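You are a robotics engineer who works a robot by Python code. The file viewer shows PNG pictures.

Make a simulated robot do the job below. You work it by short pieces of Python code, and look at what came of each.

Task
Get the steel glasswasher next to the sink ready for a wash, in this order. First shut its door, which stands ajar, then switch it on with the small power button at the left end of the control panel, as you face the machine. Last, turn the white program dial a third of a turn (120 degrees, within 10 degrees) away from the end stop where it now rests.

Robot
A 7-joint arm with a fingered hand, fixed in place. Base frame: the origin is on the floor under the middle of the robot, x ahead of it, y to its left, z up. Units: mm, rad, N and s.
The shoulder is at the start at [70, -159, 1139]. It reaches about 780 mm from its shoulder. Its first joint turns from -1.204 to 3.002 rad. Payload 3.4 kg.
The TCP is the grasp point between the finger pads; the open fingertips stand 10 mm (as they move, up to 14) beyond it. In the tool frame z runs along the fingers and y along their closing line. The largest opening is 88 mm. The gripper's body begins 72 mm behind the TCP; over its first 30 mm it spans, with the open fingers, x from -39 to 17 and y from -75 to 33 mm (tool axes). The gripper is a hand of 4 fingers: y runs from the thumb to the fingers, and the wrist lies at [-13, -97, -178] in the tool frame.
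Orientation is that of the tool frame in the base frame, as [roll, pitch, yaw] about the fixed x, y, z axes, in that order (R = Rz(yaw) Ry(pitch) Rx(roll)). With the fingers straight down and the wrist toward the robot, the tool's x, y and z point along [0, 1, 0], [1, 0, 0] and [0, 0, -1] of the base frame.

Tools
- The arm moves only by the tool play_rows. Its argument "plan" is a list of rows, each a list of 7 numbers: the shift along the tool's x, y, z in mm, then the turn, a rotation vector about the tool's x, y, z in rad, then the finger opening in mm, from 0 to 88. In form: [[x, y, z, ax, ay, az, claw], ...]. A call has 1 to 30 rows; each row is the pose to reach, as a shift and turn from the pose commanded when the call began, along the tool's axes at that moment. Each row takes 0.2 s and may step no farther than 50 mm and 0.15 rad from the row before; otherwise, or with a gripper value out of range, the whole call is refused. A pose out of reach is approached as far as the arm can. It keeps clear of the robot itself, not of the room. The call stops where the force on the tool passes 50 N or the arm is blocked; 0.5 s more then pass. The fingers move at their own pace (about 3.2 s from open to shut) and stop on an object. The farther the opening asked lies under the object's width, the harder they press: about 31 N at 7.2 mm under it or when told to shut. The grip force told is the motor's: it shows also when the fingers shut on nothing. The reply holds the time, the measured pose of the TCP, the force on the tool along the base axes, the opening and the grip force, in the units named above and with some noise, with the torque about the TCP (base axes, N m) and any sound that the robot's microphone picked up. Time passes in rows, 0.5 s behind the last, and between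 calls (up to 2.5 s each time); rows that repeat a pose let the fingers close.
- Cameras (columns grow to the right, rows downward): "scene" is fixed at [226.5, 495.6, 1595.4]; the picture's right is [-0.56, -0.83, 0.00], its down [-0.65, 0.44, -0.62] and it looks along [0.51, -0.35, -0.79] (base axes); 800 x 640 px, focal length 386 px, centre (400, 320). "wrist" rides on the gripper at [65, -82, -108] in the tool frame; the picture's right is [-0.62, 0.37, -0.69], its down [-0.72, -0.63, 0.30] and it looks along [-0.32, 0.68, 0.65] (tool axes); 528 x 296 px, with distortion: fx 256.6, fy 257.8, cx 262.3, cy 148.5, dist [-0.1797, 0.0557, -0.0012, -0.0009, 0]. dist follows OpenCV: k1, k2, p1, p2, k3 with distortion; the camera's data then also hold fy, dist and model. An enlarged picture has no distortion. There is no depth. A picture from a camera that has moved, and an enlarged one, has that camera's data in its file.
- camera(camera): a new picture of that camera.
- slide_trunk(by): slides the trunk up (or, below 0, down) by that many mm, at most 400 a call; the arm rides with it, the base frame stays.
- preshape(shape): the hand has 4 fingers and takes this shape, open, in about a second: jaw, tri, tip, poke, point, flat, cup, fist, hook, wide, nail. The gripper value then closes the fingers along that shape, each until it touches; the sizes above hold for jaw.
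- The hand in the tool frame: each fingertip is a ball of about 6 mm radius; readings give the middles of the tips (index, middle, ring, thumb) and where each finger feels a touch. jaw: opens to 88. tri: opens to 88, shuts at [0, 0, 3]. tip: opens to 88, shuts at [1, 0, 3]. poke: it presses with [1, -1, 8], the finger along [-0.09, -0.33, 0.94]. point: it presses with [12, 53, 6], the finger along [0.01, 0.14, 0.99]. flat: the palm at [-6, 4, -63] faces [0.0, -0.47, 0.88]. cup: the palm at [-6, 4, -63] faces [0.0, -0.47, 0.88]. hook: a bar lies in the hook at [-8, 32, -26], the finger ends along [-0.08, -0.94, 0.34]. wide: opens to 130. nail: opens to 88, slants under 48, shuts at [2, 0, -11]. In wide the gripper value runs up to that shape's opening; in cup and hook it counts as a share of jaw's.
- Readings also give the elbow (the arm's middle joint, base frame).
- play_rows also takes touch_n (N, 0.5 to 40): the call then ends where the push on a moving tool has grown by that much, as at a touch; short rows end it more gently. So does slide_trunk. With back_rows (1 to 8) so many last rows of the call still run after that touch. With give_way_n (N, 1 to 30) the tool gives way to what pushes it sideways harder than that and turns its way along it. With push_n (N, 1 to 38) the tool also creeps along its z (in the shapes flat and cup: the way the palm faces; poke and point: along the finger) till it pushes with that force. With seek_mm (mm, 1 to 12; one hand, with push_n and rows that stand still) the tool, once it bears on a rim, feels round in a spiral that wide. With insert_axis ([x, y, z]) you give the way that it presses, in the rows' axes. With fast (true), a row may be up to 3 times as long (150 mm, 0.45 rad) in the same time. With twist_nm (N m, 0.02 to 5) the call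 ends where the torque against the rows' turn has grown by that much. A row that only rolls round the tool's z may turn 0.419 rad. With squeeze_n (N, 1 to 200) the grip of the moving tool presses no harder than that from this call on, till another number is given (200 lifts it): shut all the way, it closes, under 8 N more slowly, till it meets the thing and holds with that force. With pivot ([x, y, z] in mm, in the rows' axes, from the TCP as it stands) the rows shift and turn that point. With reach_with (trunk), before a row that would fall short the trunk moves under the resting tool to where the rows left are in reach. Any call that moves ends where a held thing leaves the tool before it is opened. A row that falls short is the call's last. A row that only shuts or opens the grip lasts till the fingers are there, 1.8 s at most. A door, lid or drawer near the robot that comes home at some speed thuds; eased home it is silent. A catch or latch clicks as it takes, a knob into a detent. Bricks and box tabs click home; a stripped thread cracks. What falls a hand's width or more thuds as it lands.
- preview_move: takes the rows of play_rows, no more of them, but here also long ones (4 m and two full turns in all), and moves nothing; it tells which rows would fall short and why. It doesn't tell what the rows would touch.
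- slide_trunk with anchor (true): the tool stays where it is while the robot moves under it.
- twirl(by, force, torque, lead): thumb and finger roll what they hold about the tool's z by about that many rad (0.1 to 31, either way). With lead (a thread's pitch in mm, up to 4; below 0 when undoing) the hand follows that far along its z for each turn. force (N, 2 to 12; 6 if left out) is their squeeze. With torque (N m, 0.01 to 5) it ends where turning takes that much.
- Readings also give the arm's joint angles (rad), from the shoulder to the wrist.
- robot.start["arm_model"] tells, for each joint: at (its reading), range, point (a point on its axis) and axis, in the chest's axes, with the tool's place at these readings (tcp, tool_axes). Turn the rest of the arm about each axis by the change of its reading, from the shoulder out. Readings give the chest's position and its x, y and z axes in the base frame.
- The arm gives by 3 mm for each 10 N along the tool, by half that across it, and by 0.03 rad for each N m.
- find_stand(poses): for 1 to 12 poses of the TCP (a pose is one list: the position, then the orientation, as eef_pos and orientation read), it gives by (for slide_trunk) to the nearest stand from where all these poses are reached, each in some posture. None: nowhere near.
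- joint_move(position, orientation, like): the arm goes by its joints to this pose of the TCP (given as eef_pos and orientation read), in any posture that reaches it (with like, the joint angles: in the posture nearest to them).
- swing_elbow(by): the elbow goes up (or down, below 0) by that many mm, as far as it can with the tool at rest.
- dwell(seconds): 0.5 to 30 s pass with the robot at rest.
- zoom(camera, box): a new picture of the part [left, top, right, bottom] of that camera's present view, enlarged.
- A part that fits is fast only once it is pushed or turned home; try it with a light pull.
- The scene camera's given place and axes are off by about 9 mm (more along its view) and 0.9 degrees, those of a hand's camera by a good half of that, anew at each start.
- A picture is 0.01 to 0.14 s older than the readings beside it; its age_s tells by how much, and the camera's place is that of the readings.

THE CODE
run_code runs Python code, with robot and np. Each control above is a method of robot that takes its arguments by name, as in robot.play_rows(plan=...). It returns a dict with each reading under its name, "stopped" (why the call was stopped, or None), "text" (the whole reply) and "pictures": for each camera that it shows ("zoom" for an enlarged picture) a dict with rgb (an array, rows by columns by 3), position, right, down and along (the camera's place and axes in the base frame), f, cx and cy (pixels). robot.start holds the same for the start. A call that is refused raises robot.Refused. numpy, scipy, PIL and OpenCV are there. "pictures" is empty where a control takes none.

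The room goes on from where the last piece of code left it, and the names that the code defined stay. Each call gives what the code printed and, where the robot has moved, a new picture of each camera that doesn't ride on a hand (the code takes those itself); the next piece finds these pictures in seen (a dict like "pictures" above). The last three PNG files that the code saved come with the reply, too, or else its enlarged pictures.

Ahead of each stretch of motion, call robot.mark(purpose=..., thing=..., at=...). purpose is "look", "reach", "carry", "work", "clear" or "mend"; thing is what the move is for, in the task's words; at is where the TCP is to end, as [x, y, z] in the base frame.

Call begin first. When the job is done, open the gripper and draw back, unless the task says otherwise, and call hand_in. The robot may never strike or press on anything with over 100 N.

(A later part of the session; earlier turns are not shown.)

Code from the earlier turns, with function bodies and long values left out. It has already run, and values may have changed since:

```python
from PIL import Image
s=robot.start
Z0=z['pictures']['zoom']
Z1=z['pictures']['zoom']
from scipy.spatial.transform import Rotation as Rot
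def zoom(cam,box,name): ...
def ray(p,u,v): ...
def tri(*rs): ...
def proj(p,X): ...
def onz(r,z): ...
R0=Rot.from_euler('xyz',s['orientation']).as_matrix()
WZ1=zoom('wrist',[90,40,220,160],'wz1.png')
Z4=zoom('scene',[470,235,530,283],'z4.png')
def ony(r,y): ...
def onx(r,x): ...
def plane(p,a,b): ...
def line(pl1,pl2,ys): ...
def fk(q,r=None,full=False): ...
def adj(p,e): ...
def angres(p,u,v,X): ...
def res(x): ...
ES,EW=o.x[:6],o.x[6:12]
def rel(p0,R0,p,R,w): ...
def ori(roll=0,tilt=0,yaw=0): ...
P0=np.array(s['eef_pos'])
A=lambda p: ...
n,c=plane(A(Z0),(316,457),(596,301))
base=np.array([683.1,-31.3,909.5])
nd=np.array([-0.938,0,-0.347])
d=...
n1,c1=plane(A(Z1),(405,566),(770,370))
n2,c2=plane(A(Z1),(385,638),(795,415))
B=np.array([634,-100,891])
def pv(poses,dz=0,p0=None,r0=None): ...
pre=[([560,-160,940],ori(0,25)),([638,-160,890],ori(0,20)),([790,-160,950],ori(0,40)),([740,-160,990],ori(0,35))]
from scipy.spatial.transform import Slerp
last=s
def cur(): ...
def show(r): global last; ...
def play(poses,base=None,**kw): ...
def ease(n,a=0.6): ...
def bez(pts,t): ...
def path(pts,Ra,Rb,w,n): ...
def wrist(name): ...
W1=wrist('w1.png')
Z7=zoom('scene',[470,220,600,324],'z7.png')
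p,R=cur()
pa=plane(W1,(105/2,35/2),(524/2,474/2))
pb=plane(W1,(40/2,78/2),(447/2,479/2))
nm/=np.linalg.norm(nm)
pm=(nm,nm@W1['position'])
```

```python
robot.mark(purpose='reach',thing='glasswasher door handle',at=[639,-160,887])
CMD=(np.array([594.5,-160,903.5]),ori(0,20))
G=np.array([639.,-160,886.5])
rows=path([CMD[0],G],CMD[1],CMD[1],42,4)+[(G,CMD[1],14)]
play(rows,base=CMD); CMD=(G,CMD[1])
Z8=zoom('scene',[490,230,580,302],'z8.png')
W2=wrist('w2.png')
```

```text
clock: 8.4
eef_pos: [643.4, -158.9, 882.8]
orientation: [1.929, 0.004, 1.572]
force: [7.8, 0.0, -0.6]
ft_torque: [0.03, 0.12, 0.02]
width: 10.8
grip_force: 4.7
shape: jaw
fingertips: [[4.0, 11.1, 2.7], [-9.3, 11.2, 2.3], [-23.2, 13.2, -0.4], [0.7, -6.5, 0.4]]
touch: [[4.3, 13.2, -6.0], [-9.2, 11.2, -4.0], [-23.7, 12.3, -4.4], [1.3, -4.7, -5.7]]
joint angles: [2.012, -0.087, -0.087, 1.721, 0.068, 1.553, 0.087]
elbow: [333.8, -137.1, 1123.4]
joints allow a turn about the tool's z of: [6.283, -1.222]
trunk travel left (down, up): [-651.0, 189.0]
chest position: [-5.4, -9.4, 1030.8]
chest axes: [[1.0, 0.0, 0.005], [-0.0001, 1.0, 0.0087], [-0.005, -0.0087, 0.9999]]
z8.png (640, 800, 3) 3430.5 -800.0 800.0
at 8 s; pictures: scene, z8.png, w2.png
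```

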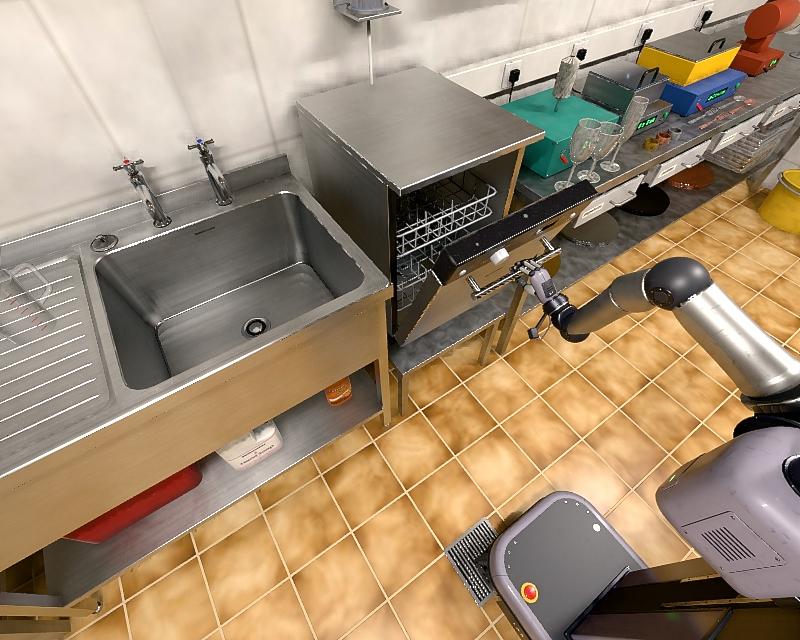

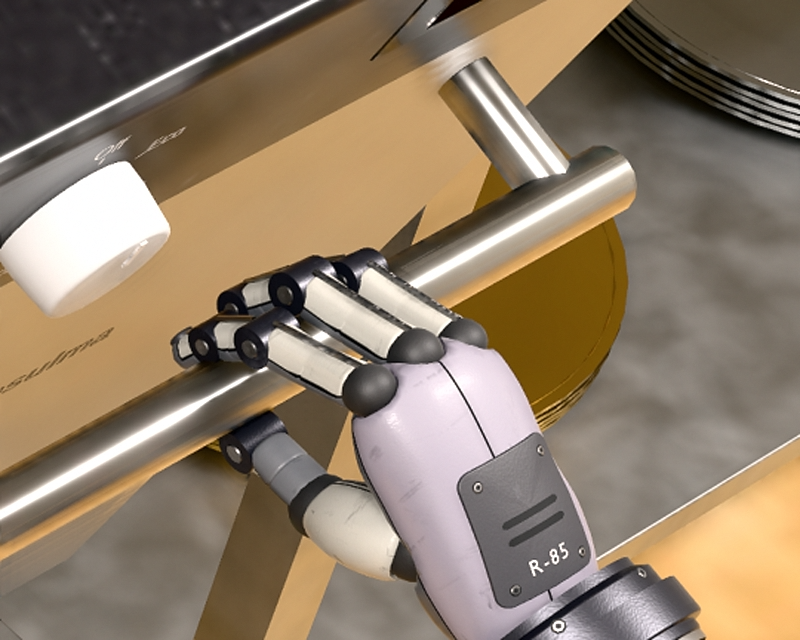

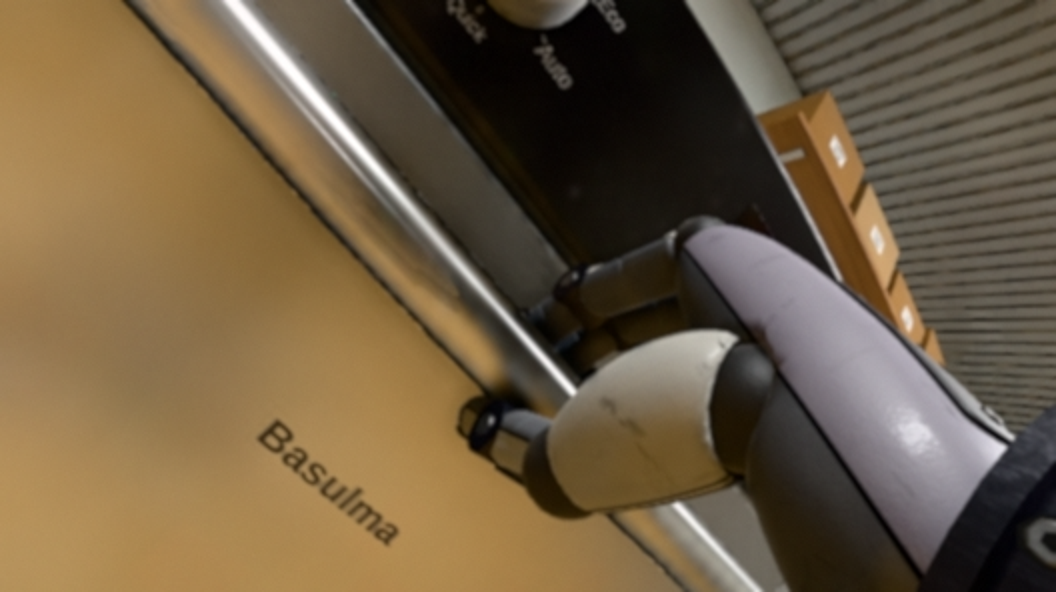

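```python
H=np.array([880,-160,503.])
C0=CMD
def arc(a):
    Ry=Rot.from_euler('y',a,degrees=True).as_matrix()
    return H+Ry@(C0[0]-H),Ry@C0[1]
robot.mark(purpose='work',thing='glasswasher door',at=[float(v) for v in arc(22)[0].round()])
r=play([(*arc(17*t),14) for t in ease(11)],base=CMD); CMD=arc(17)
Z9=zoom('scene',[380,120,580,280],'z9.png')
if r['stopped'] is None and np.linalg.norm(r['force'])<25:
    r=play([(*arc(a),14) for a in np.arange(17.5,24.1,0.5)],base=CMD,touch_n=22)
Z10=zoom('scene',[380,120,580,280],'z10.png')
W3=wrist('w3.png')
```

```text
clock: 9.8
eef_pos: [664.3, -157.6, 891.4]
orientation: [1.995, 0.001, 1.575]
force: [-0.2, -1.5, -6.7]
ft_torque: [0.0, -0.2, 0.02]
width: 12.5
grip_force: 0.0
shape: jaw
fingertips: [[5.0, 12.4, 3.9], [-8.6, 13.5, 2.7], [-23.2, 13.2, -0.4], [0.3, -14.7, 2.8]]
touch: [-, -, -, [-0.1, -17.9, -21.2]]
joint angles: [2.053, -0.087, -0.089, 1.672, 0.058, 1.4, 0.091]
elbow: [330.7, -137.2, 1132.0]
joints allow a turn about the tool's z of: [6.283, -1.571]
trunk travel left (down, up): [-652.0, 188.0]
chest position: [-5.5, -9.8, 1029.7]
chest axes: [[1.0, -0.0001, 0.0059], [0.0, 1.0, 0.0091], [-0.0059, -0.0091, 0.9999]]
stopped in row 4: the held thing left the tool; the commanded pose is now the measured one
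z9.png (640, 800, 3) 1543.7 80.0 800.0
z10.png (640, 800, 3) 1543.7 80.0 800.0
at 10 s; pictures: scene, z9.png, z10.png, w3.png
```

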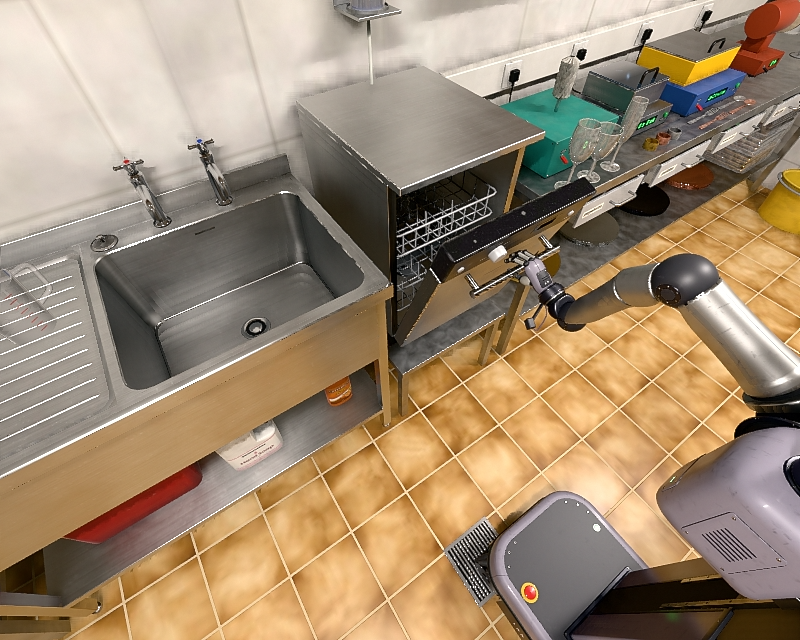

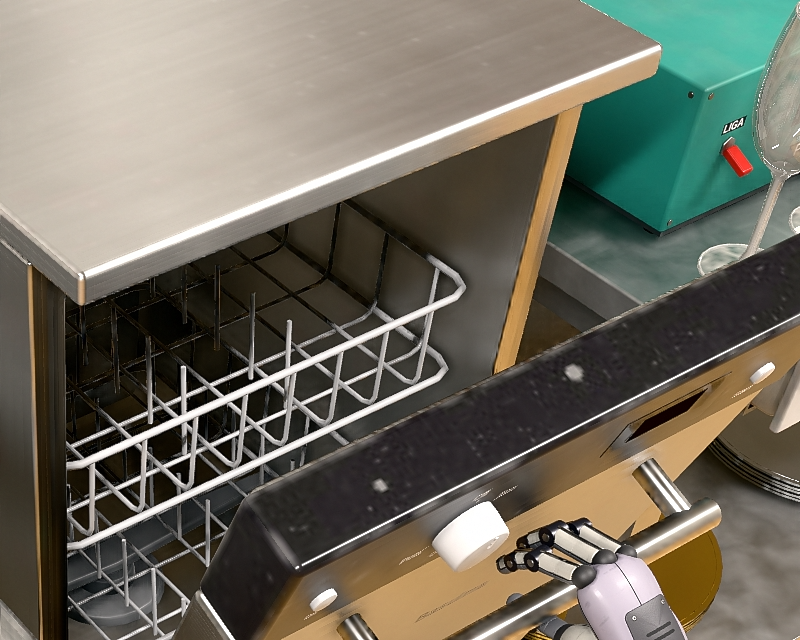

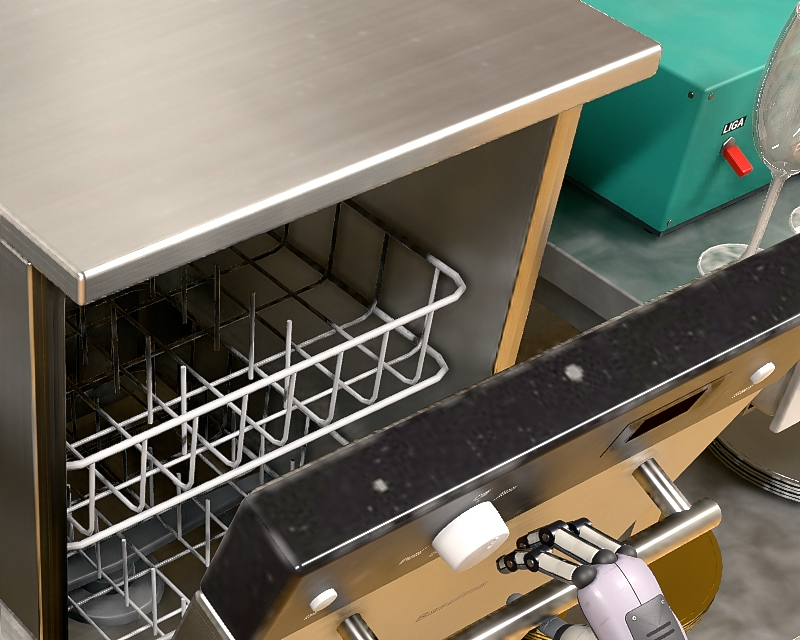

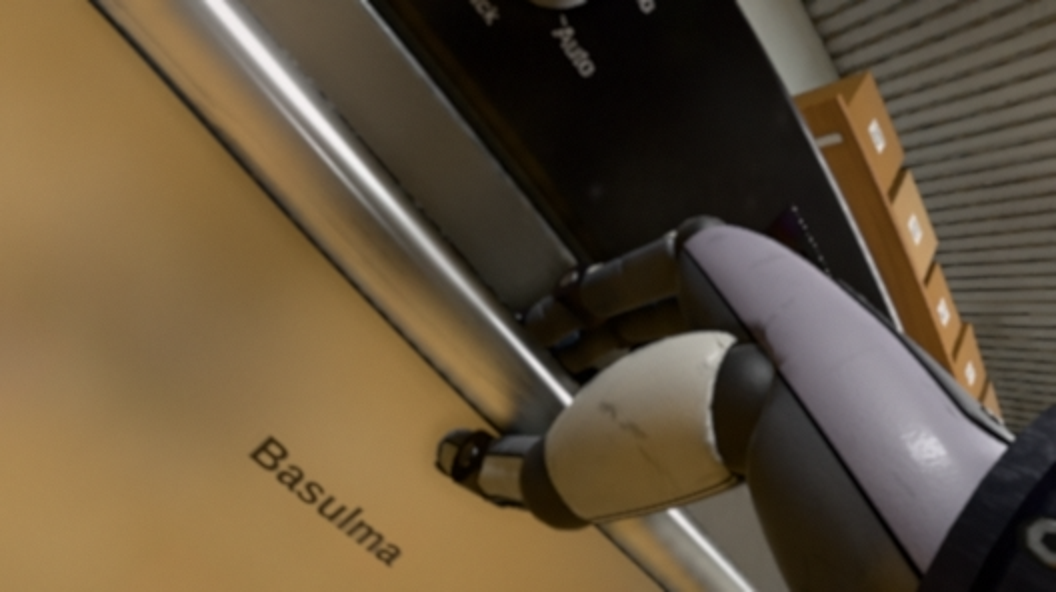

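```python
CMD=cur();C0=CMD;H=np.array([880,CMD[0][1],503.])
robot.mark(purpose='work',thing='glasswasher door',at=[float(v) for v in arc(20)[0].round()])
r=play([(*arc(16*t),14) for t in ease(10)],base=CMD); CMD=arc(16)
if r['stopped'] is None and np.linalg.norm(r['force'])<25:
    r=play([(*arc(a),14) for a in np.arange(16.5,22.6,0.5)],base=CMD,touch_n=22)
Z10=zoom('scene',[380,120,580,280],'z10.png')
W3=wrist('w3.png')
```

```text
clock: 12.5
eef_pos: [778.9, -158.3, 936.9]
orientation: [2.264, 0.0, 1.572]
force: [1.3, 0.2, -7.3]
ft_torque: [0.0, -0.08, 0.0]
width: 12.5
grip_force: 0.1
shape: jaw
fingertips: [[5.0, 12.4, 3.9], [-8.6, 13.5, 2.7], [-23.2, 13.2, -0.4], [1.1, -11.4, 2.1]]
touch: [-, -, [-23.1, 8.5, -3.5], [0.0, -9.6, -5.1]]
joint angles: [2.021, -0.063, -0.113, 1.098, 0.003, 0.59, 0.117]
elbow: [334.8, -144.1, 1128.4]
joints allow a turn about the tool's z of: [1.571, -1.222]
trunk travel left (down, up): [-652.0, 188.0]
chest position: [-6.1, -9.8, 1030.8]
chest axes: [[1.0, 0.0, 0.0051], [0.0, 1.0, 0.0091], [-0.0051, -0.0091, 0.9999]]
clock: 15.2
eef_pos: [803.0, -158.3, 933.8]
orientation: [2.35, 0.003, 1.576]
force: [-14.1, -0.7, -9.2]
ft_torque: [0.02, -0.29, -0.01]
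width: 13.9
grip_force: 0.1
shape: jaw
fingertips: [[4.6, 12.1, 2.6], [-9.8, 13.0, 3.8], [-23.2, 13.2, -0.4], [0.3, -11.6, 2.1]]
touch: [-, -, -, [-0.1, -15.7, -19.7]]
joint angles: [1.902, -0.038, -0.108, 0.81, -0.049, 0.339, 0.147]
elbow: [344.5, -149.5, 1093.6]
joints allow a turn about the tool's z of: [0.175, -0.175]
trunk travel left (down, up): [-652.0, 188.0]
chest position: [-8.5, -9.2, 1031.4]
chest axes: [[1.0, -0.0001, 0.008], [0.0001, 1.0, 0.009], [-0.008, -0.009, 0.9999]]
heard: click
stopped in row 11: the force on the tool changed by as much as was asked; the commanded pose now lies on the row's line, as far along as the tool got
z10.png (640, 800, 3) 1543.7 80.0 800.0
at 15 s; pictures: scene, z10.png, w3.png
```

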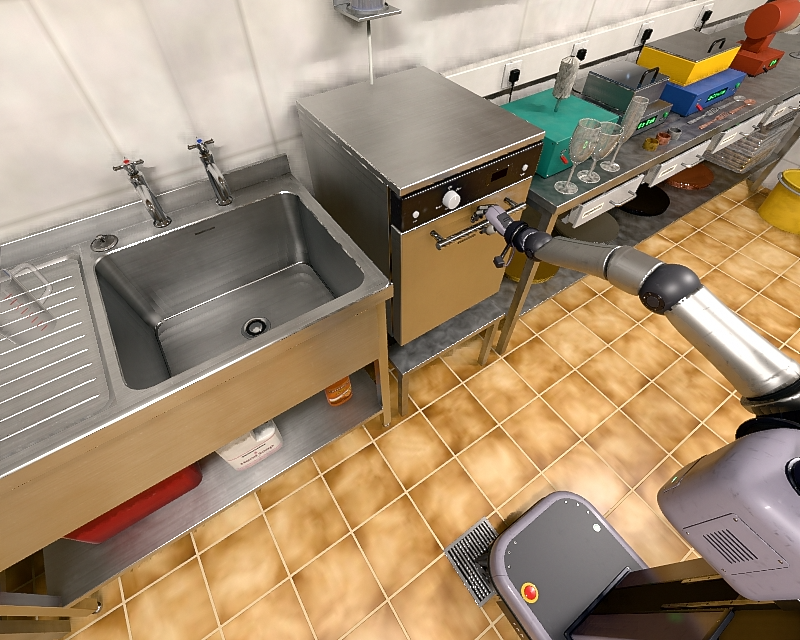

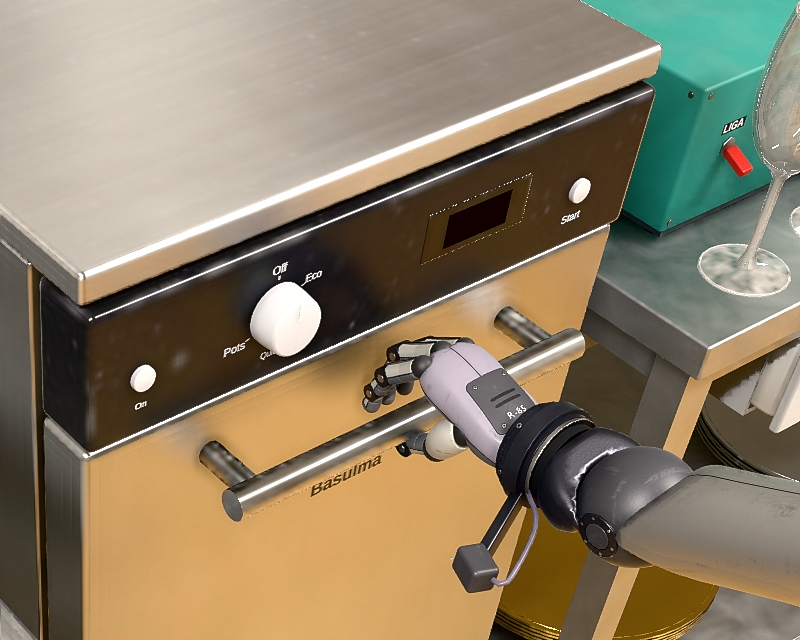

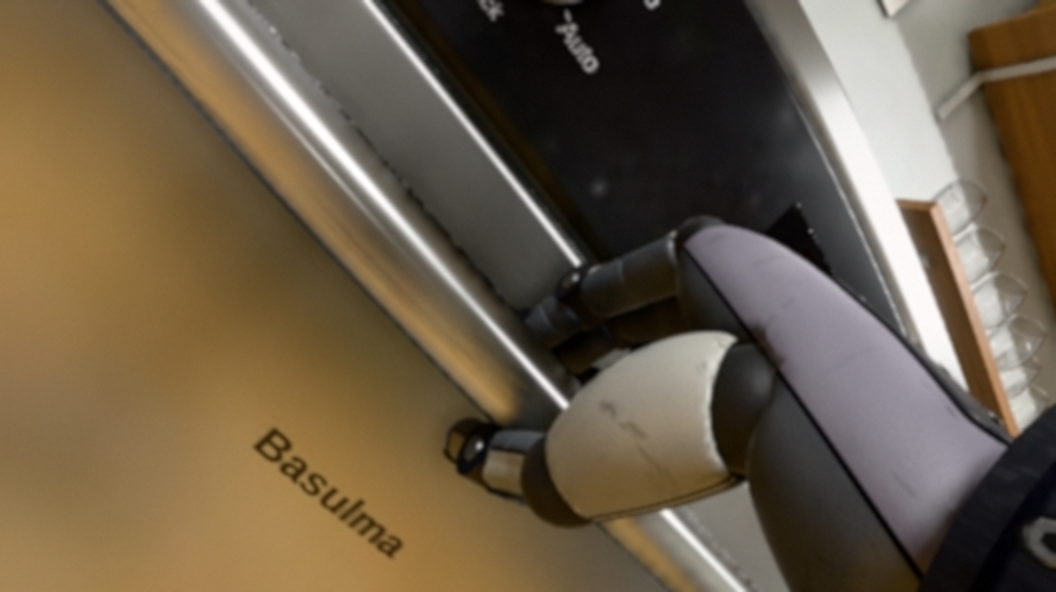

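```python
Z11=zoom('scene',[400,175,480,239],'z11.png')
for x in (826,830,834): print('btn',onx(ray(A(Z10),145,379),x))
for x in (806,810,814): print('dial',onx(ray(A(Z10),296,331),x))
# rotate earlier measurements about the hinge
for n_,X in (('btn',[645.4,30.8,988.7]),('dial',[626.7,-69.3,986.5]),('bar',[635.9,-160,886.6])):
    h=np.array([880,X[1],503]);print(n_,h+Rot.from_euler('y',20.2,degrees=True).apply(np.array(X)-h))
BALL=np.array([12,52,0.])
p,R=cur()
for roll,tilt in ((-45,20),(-65,18),(-90,16)):
    Rb=ori(roll,tilt)
    seq=[(p+R@[0,-5,-45],R),(np.array([785,31,1036])-Rb@BALL,Rb),(np.array([860,31,1036])-Rb@BALL,Rb)]
    print(roll,tilt,pv(seq,0,p,R)[:200])
```

```text
z11.png (640, 800, 3) 3859.3 0.0 1450.0
btn [ 826.    29.3 1033.1]
btn [ 830.    26.2 1029.4]
btn [ 834.    23.1 1025.6]
dial [ 806.   -68.6 1038.7]
dial [ 810.   -72.5 1034.8]
dial [ 814.   -76.3 1031. ]
btn [ 827.54087211   30.8        1039.83301864]
dial [ 809.23139655  -69.3        1044.22541031]
bar [ 783.37024228 -160.          947.29321391]
-45 20 would fall short: row 3 (row 3: the arm is stretched; short by 17.0 mm and 0.0 rad; no clear posture reaches the last pose from here; with reach_with the robot looks for a place from which the rows ar
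-65 18 would fall short: row 3 (row 3: the arm is stretched; short by 15.0 mm and 0.0 rad; no clear posture reaches the last pose from here; with reach_with the robot looks for a place from which the rows ar
-90 16 would fall short: row 3 (row 3: the arm is stretched; short by 21.0 mm and 0.0 rad; no clear posture reaches the last pose from here; with reach_with the robot looks for a place from which the rows ar
at 15 s; pictures: scene, z11.png
```

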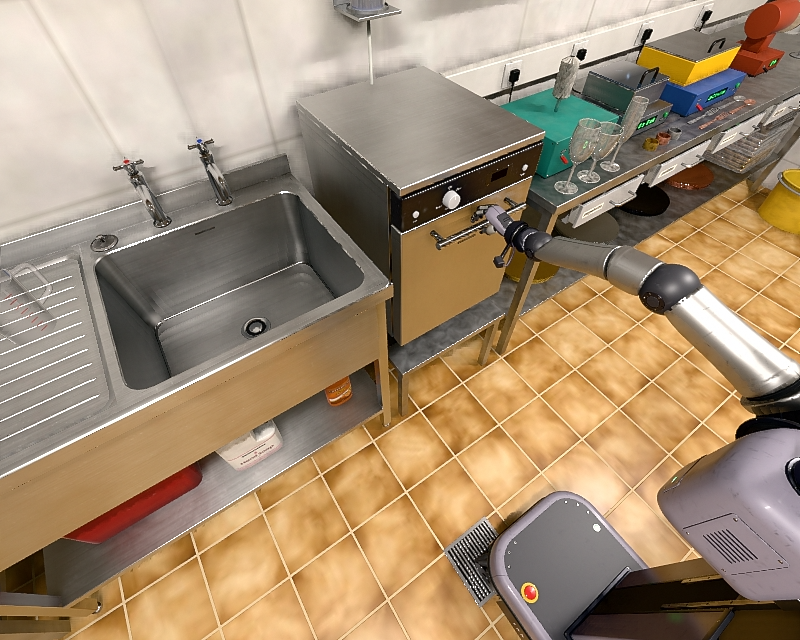

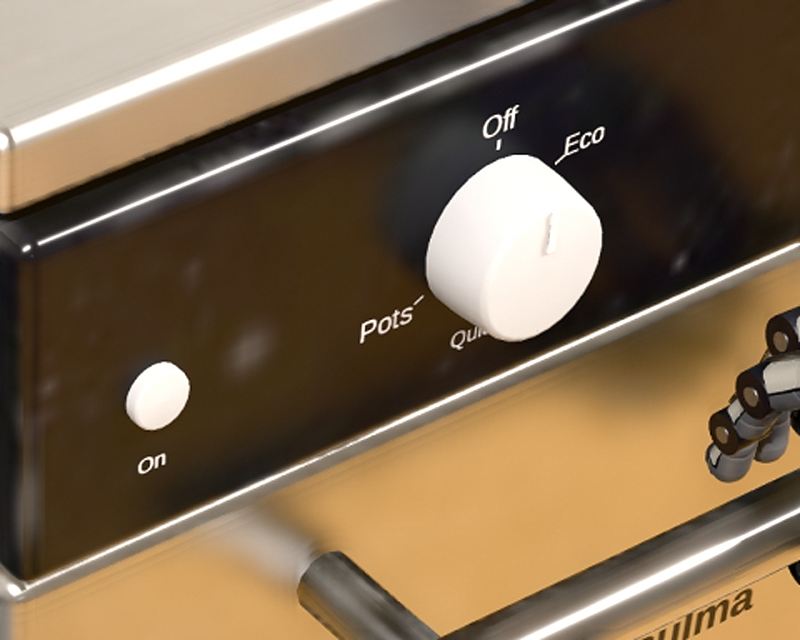

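```python
p,R=cur();CMD=(p,R)
Rb=ori(-65,18);Pb=np.array([788,31,1036])-Rb@BALL
robot.mark(purpose='clear',thing='glasswasher door handle',at=[float(v) for v in (p+R@[0,-5,-48]).round()])
rows=[(p+R@[0,-3,-2],R,36),(p+R@[0,-5,-4],R,36),(p+R@[0,-5,-6],R,36),(p+R@[0,-5,-10],R,36),(p+R@[0,-5,-22],R,36),(p+R@[0,-5,-48],R,36)]
r=play(rows,base=CMD);CMD=rows[-1][:2]
if r['stopped'] is None:
    robot.mark(purpose='reach',thing='power button',at=[float(v) for v in Pb.round()])
    rows=path([CMD[0],CMD[0]+[-25,20,40],Pb+[-25,-20,0],Pb],R,Rb,36,12)
    r=play(rows,base=CMD);CMD=rows[-1][:2]
    if r['stopped'] is None: show(robot.preshape(shape='point'))
W4=wrist('w4.png')
Z12=zoom('scene',[400,180,480,244],'z12.png')
p,R=cur()
for t in last['fingertips']: print(p+R@t,proj(A(Z12),p+R@t))
```

```text
clock: 17.1
eef_pos: [768.5, -157.2, 967.6]
orientation: [2.35, 0.003, 1.576]
force: [0.4, -0.3, -0.7]
ft_torque: [-0.02, -0.01, 0.0]
width: 35.7
grip_force: 0.2
shape: jaw
fingertips: [[4.2, 23.5, 4.2], [-8.8, 23.3, 3.6], [-22.8, 23.8, -0.3], [-0.4, -24.9, 3.3]]
joint angles: [2.138, -0.059, -0.098, 1.152, -0.051, 0.445, 0.147]
elbow: [323.7, -148.0, 1154.3]
joints allow a turn about the tool's z of: [0.524, -1.222]
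trunk travel left (down, up): [-652.0, 188.0]
chest position: [-5.9, -8.7, 1030.2]
chest axes: [[1.0, -0.0001, 0.0068], [0.0, 1.0, 0.0086], [-0.0068, -0.0086, 0.9999]]
clock: 20.1
eef_pos: [774.9, -17.8, 1028.7]
orientation: [1.882, 1.137, 1.569]
force: [-0.1, -0.5, 0.4]
ft_torque: [0.02, -0.02, -0.01]
width: 35.7
grip_force: 0.1
shape: jaw
fingertips: [[4.2, 23.5, 4.2], [-8.8, 23.3, 3.6], [-22.8, 23.8, -0.3], [-0.4, -24.9, 3.3]]
joint angles: [2.096, -0.229, 0.03, 1.038, -0.129, 0.667, -0.962]
elbow: [320.3, -94.6, 1143.2]
joints allow a turn about the tool's z of: [1.396, -0.698]
trunk travel left (down, up): [-652.0, 188.0]
chest position: [-6.1, -8.4, 1030.4]
chest axes: [[1.0, -0.0001, 0.007], [0.0, 1.0, 0.0082], [-0.007, -0.0082, 0.9999]]
clock: 21.7
eef_pos: [775.1, -17.6, 1028.8]
orientation: [1.881, 1.135, 1.57]
force: [-0.6, 0.5, -0.3]
ft_torque: [0.01, -0.01, 0.03]
width: 0.0
grip_force: 0.0
shape: point
fingertips: [[12.2, 53.6, -1.1], [-7.6, -5.5, -46.3], [-20.0, -8.5, -48.3], [15.1, 28.2, -23.0]]
joint angles: [2.096, -0.227, 0.03, 1.037, -0.133, 0.667, -0.958]
elbow: [320.3, -94.6, 1143.2]
trunk travel left (down, up): [-652.0, 188.0]
chest position: [-6.1, -8.4, 1030.4]
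chest axes: [[1.0, -0.0001, 0.007], [0.0, 1.0, 0.0082], [-0.007, -0.0082, 0.9999]]
z12.png (640, 800, 3) 3859.3 0.0 1400.0
[ 790.45522607   34.11328728 1039.42840304] [237.42499469 410.57390755]
[ 729.3348256   -12.70750272 1039.4448242 ] [565.40109218 476.04550652]
[ 726.50873594  -19.97605263 1049.73760805] [603.72437396 433.89460012]
[ 761.8354149    19.493496   1029.41101257] [361.15971086 487.94311315]
at 22 s; pictures: scene, w4.png, z12.png
```

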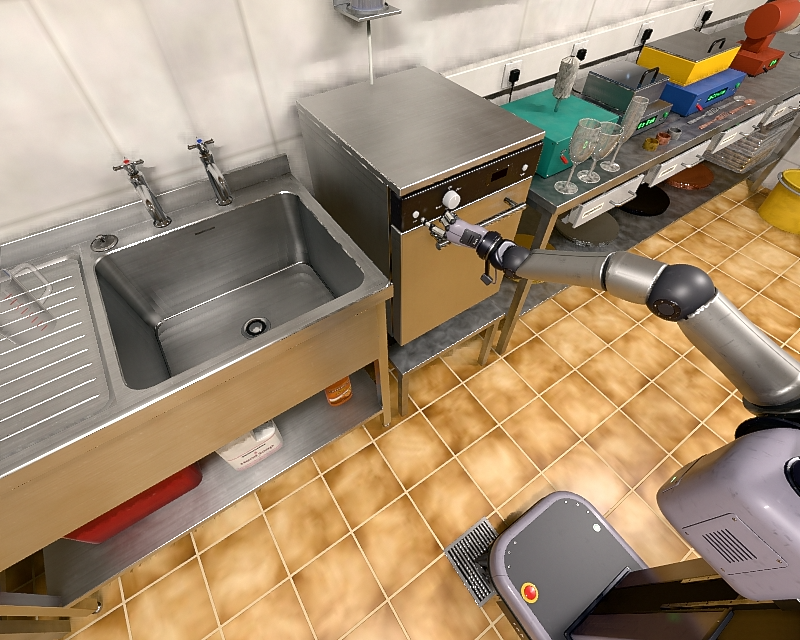

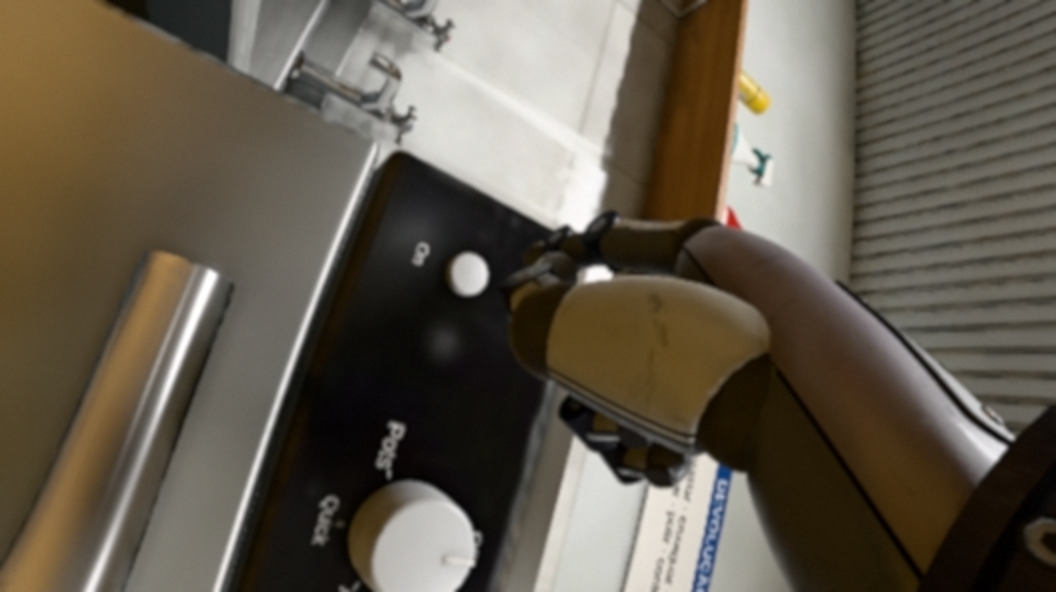

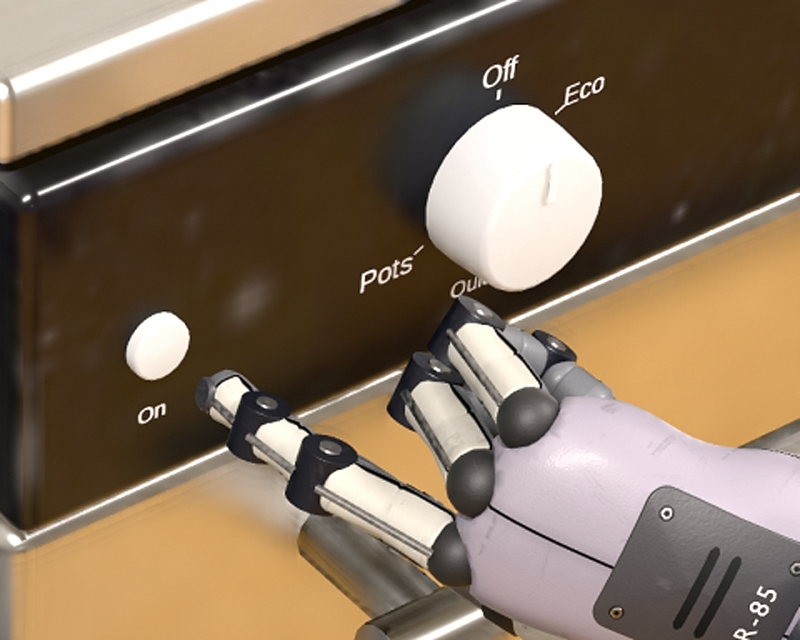

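```python
WZ4=zoom('wrist',[200,100,320,170],'wz4.png')
WZ5=zoom('wrist',[140,205,300,296],'wz5.png')
p,R=cur();tip=p+R@last['fingertips'][0]
print('tip in wrist',proj(WZ4,tip),'thumb',proj(WZ4,p+R@last['fingertips'][3]))
for du,dv in ((0,0),(17,14)):
    print('btn',tri(ray(A(Z12),162+du,348+dv),ray(W4,469.5/2,274/2)))
    print('dial',tri(ray(A(Z12),542+du,225+dv),ray(W4,424/2,551/2)))
print(ray(W4,469.5/2,274/2))
Z13=zoom('scene',[405,200,445,232],'z13.png');print(proj(A(Z13),tip))
```

```text
wz4.png (296, 528, 3) 1074.3 273.7 205.4
wz5.png (296, 528, 3) 717.8 396.6 -159.5
tip in wrist [320.74644585 114.95491616] thumb [360.445472   147.86754613]
btn (array([ 828.7,   27.7, 1030.3]), [0.4, 0.4])
dial (array([ 810.8,  -74. , 1034.6]), [0.1, 0.1])
btn (array([ 824. ,   26.1, 1028.3]), [0.5, 0.5])
dial (array([ 805.8,  -73.9, 1032.9]), [1.2, 1.2])
(array([646.8, -30.8, 951.5]), array([0.8800823 , 0.28490434, 0.37984821]))
z13.png (640, 800, 3) 6174.9 0.0 1984.0
[379.88122191 400.91312459]
at 22 s; pictures: wz4.png, wz5.png, z13.png
```

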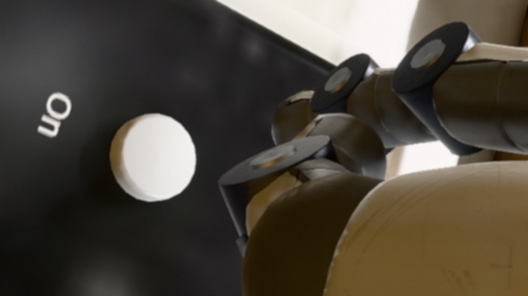

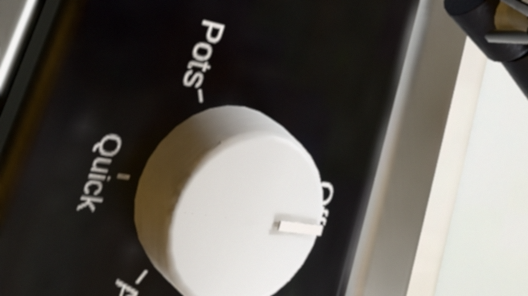

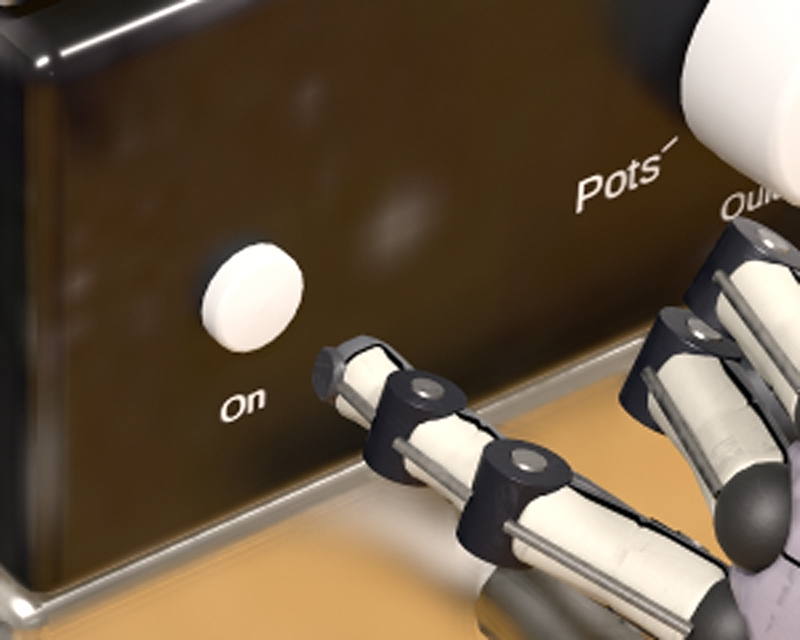

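```python
T,_=tri(ray(A(Z13),362,376),ray(WZ4,307,123));B,_2=tri(ray(A(Z13),259,301),ray(WZ4,159,155))
print(T,_,B,_2,B-T,tip, CMD[0]+CMD[1]@last['fingertips'][0])
```

```text
[ 795.5   33.8 1040.3] [0.2, 0.2] [ 828.5   28.  1030.3] [0.6, 0.6] [ 33.   -5.8 -10. ] [ 790.45522607   34.11328728 1039.42840304] [ 787.44826502   32.77171449 1036.60548845]
at 22 s; pictures: none, as the robot has not moved
```

```python
p,R=cur();CMD=(p,R)
robot.mark(purpose='work',thing='power button',at=[float(v) for v in (p+[31,-6,-10]).round()])
d=[(4,-2,-3.5),(9,-4.3,-7),(14,-5.6,-9.3),(19,-6,-10),(23,-6,-10)]+[(x,-6,-10) for x in np.arange(25.5,39.1,1.5)]
d+=[(39-10,-6,-10),(39-28,-6,-10)]
r=play([(p+np.array(v),R,88) for v in d],base=CMD,touch_n=8,back_rows=2)
Z14=zoom('scene',[390,140,560,276],'z14.png')
W5=wrist('w5.png')
```

```text
clock: 25.9
eef_pos: [777.3, -23.4, 1020.7]
orientation: [1.892, 1.137, 1.579]
force: [-0.9, 0.2, 0.6]
ft_torque: [0.0, 0.02, 0.01]
width: 80.3
grip_force: 0.0
shape: point
fingertips: [[11.2, 51.8, 0.4], [-8.2, -5.6, -48.1], [-20.9, -8.4, -52.1], [14.7, 26.9, -23.6]]
joint angles: [2.077, -0.22, 0.019, 1.03, -0.147, 0.675, -0.946]
elbow: [324.1, -96.8, 1136.7]
joints allow a turn about the tool's z of: [1.396, -0.698]
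a touch in row 13; it went on from row 16
trunk travel left (down, up): [-652.0, 188.0]
chest position: [-5.9, -8.4, 1030.4]
chest axes: [[1.0, 0.0, 0.0069], [0.0, 1.0, 0.0083], [-0.0069, -0.0083, 0.9999]]
heard: click
z14.png (640, 800, 3) 1816.2 47.1 847.1
at 26 s; pictures: scene, z14.png, w5.png
```

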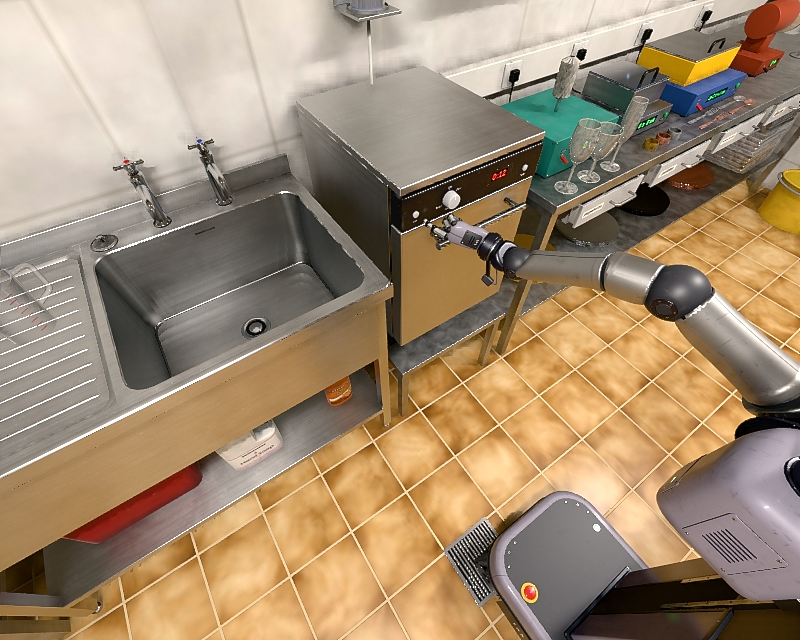

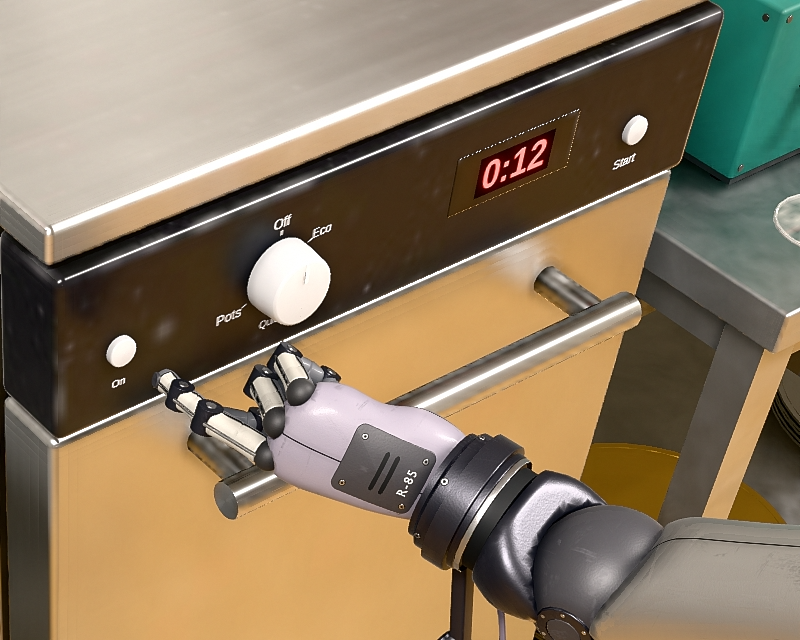

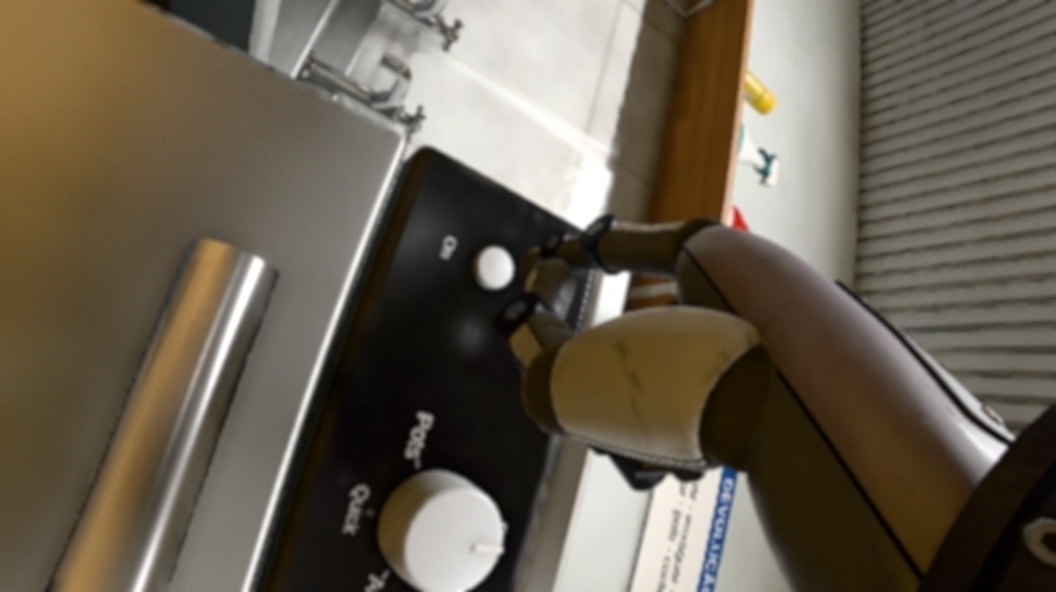

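```python
WZ6=zoom('wrist',[150,200,300,296],'wz6.png')
print('dial',tri(ray(A(Z12),542,225),ray(W5,454/2,540/2)),'btn',tri(ray(A(Z12),162,348),ray(W5,495.5/2,268/2)))
p,R=cur()
D=np.array([814,-74,1034.])
def pvfull(poses,p0,r0):
    return robot.preview_move(plan=[rel(p0,r0,np.array(a),b,58) for a,b in poses])['text']
for a0 in (-135,-125,-115):
  for tilt in (5,8):
    for ex in (0,6,10):
        seq=[(D+[-28,0,0],ori(a0,tilt))]+[(D+[ex,0,0],ori(a,tilt)) for a in np.arange(a0,a0+126,12.5)]
        print(a0,tilt,ex,pvfull(seq,p,R).split('\n')[0][:170])
```

```text
wz6.png (296, 528, 3) 691.0 375.8 -139.7
dial (array([ 810.8,  -74.3, 1034.6]), [0.4, 0.4]) btn (array([ 828.6,   27.6, 1030.5]), [0.2, 0.2])
-135 5 0 every row is in reach
-135 5 6 every row is in reach
-135 5 10 would fall short: row 12 (row 12: the arm is stretched; short by 2.0 mm and 0.157 rad; the last pose is in reach with the trunk moved by -50.0 mm; with reach_with the rob
-135 8 0 every row is in reach
-135 8 6 every row is in reach
-135 8 10 every row is in reach
-125 5 0 every row is in reach
-125 5 6 every row is in reach
-125 5 10 would fall short: row 11, 12 (row 11: the arm is stretched; short by 2.0 mm and 0.157 rad; the last pose is in reach with the trunk moved by -100.0 mm; with reach_with th
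-125 8 0 every row is in reach
-125 8 6 every row is in reach
-125 8 10 every row is in reach
-115 5 0 every row is in reach
-115 5 6 would fall short: row 12 (row 12: the arm is stretched; short by 2.0 mm and 0.209 rad; the last pose is in reach with the trunk moved by -50.0 mm; with reach_with the rob
-115 5 10 would fall short: row 10, 11, 12 (row 10: the arm is stretched; short by 2.0 mm and 0.157 rad; no clear posture reaches the last pose from here; with reach_with the robot
-115 8 0 every row is in reach
-115 8 6 every row is in reach
-115 8 10 would fall short: row 12 (row 12: the arm is stretched; short by 2.0 mm and 0.052 rad; the last pose is in reach with the trunk moved by -50.0 mm; with reach_with the rob
at 26 s; pictures: scene, wz6.png
```

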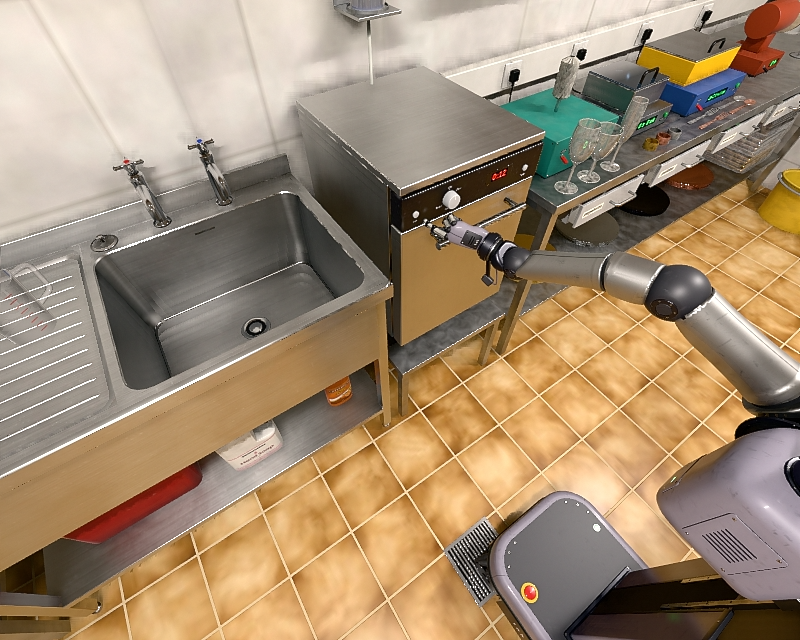

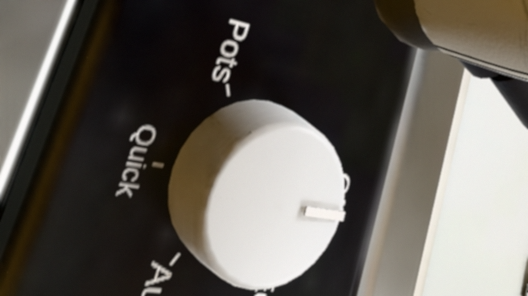

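```python
robot.mark(purpose='reach',thing='program dial',at=[814,-74,1034])
show(robot.preshape(shape='tri'))
p,R=cur();CMD=(p,R)
Rd=ori(-128,6);Pd=np.array([786,-74,1034.])
rows=path([p,[776,-60,1030],Pd],R,Rd,56,11)
r=play(rows,base=CMD);CMD=rows[-1][:2]
W6=wrist('w6.png')
WZ7=zoom('wrist',[160,120,340,296],'wz7.png')
Z15=zoom('scene',[425,175,495,231],'z15.png')
p,R=cur()
for t in last['fingertips']: print((p+R@t).round(1),proj(A(Z15),p+R@t).round(),proj(WZ7,p+R@t).round())
```

```text
clock: 26.8
eef_pos: [777.0, -23.3, 1020.8]
orientation: [1.892, 1.137, 1.579]
force: [-0.1, -0.8, -0.8]
ft_torque: [0.0, -0.02, 0.0]
width: 80.5
grip_force: 0.1
shape: tri
fingertips: [[8.3, 49.2, 2.4], [-7.0, 46.4, 2.6], [-20.3, -5.9, -46.4], [1.4, -46.5, 2.2]]
joint angles: [2.077, -0.22, 0.019, 1.03, -0.147, 0.674, -0.946]
elbow: [323.2, -97.8, 1135.7]
trunk travel left (down, up): [-652.0, 188.0]
chest position: [-6.1, -8.4, 1030.4]
chest axes: [[1.0, -0.0001, 0.007], [0.0, 1.0, 0.0083], [-0.007, -0.0083, 0.9999]]
clock: 29.8
eef_pos: [787.3, -73.4, 1032.0]
orientation: [-1.458, 0.907, -1.571]
force: [-0.6, -0.3, 0.0]
ft_torque: [0.01, -0.01, 0.0]
width: 57.5
grip_force: 0.0
shape: tri
fingertips: [[6.9, 32.8, 4.0], [-6.7, 34.6, 3.8], [-20.9, -5.4, -46.2], [-0.2, -35.6, 2.5]]
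joint angles: [2.103, -0.237, -0.325, 0.883, -1.304, 0.506, -0.616]
elbow: [319.7, -102.2, 1145.1]
joints allow a turn about the tool's z of: [2.618, -0.349]
trunk travel left (down, up): [-652.0, 188.0]
chest position: [-6.1, -8.5, 1030.4]
chest axes: [[1.0, -0.0001, 0.007], [0.0, 1.0, 0.0084], [-0.007, -0.0084, 0.9999]]
wz7.png (296, 528, 3) 399.6 285.4 45.4
z15.png (640, 800, 3) 4410.7 -285.7 1657.1
[ 795.   -52.3 1006.8] [289. 496.] [287.  52.]
[ 795.   -42.5 1016.4] [258. 475.] [308.  71.]
[ 740.8  -60.6 1048.6] [513. 448.] [413. 150.]
[ 785.8 -101.4 1054.1] [523. 248.] [224. 207.]
at 30 s; pictures: scene, w6.png, wz7.png, z15.png
```

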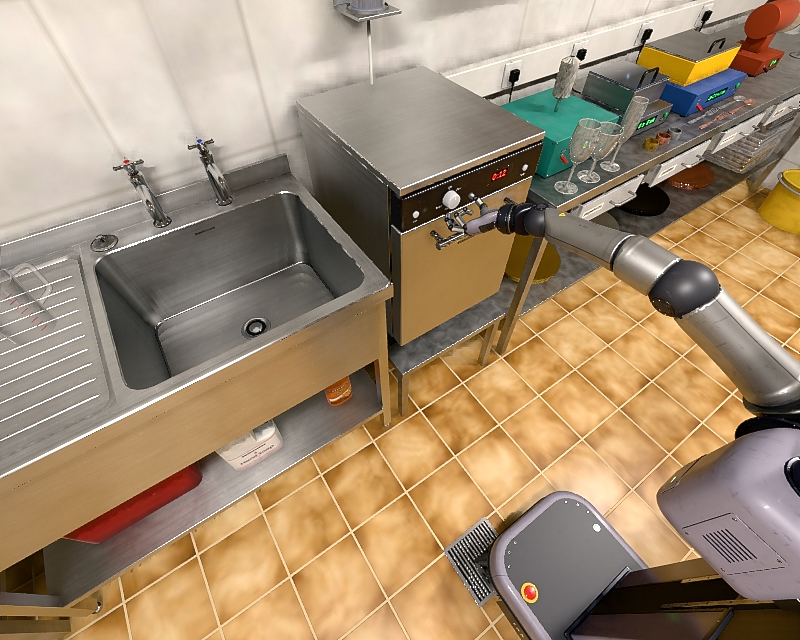

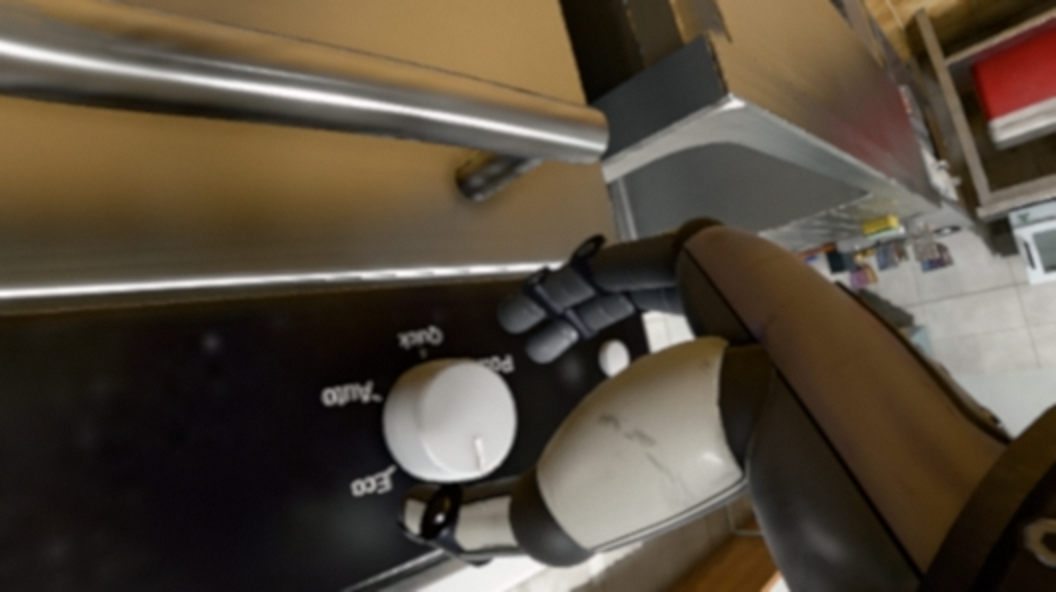

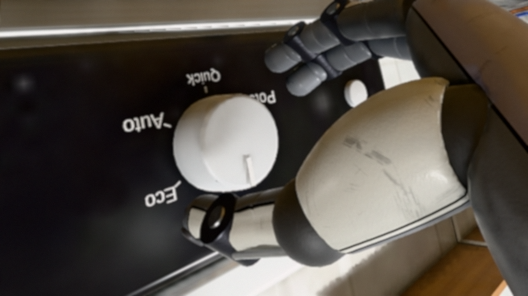

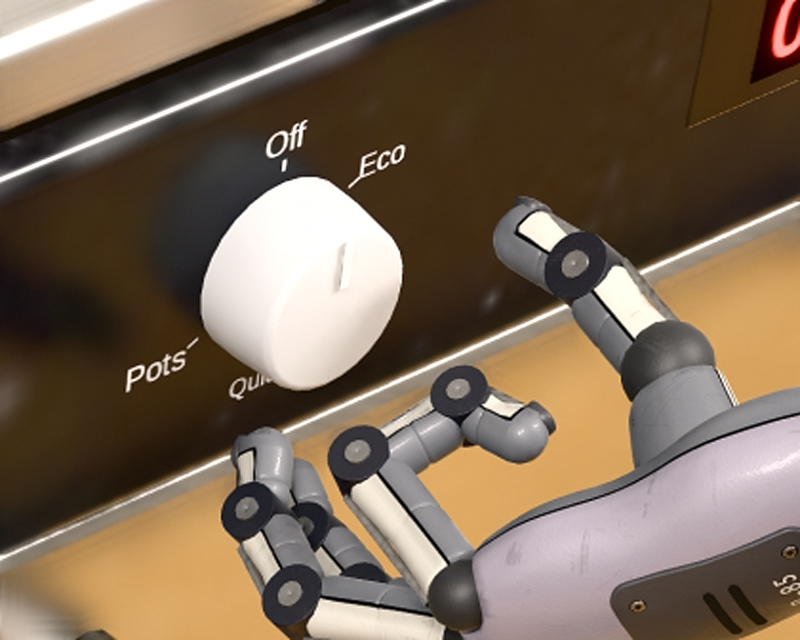

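```python
Ti=tri(ray(A(Z15),298,484),ray(WZ7,281,58));Tm=tri(ray(A(Z15),264,457),ray(WZ7,302,81));Tt=tri(ray(A(Z15),527,236),ray(WZ7,211,215));Dd=tri(ray(A(Z15),334,314),ray(WZ7,241,141))
print(Ti,Tm,Tt,Dd)
mid=((Ti[0]+Tm[0])/2+Tt[0])/2;print(mid,Dd[0]-mid)
```

```text
(array([ 795.8,  -55.2, 1008.5]), [0.3, 0.3]) (array([ 796.5,  -45.2, 1019.5]), [0.5, 0.5]) (array([ 788.1, -104.7, 1055. ]), [0.6, 0.6]) (array([ 809.6,  -73.1, 1037.4]), [1.6, 1.6])
[ 792.125  -77.45  1034.5  ] [17.475  4.35   2.9  ]
at 30 s; pictures: none, as the robot has not moved
```

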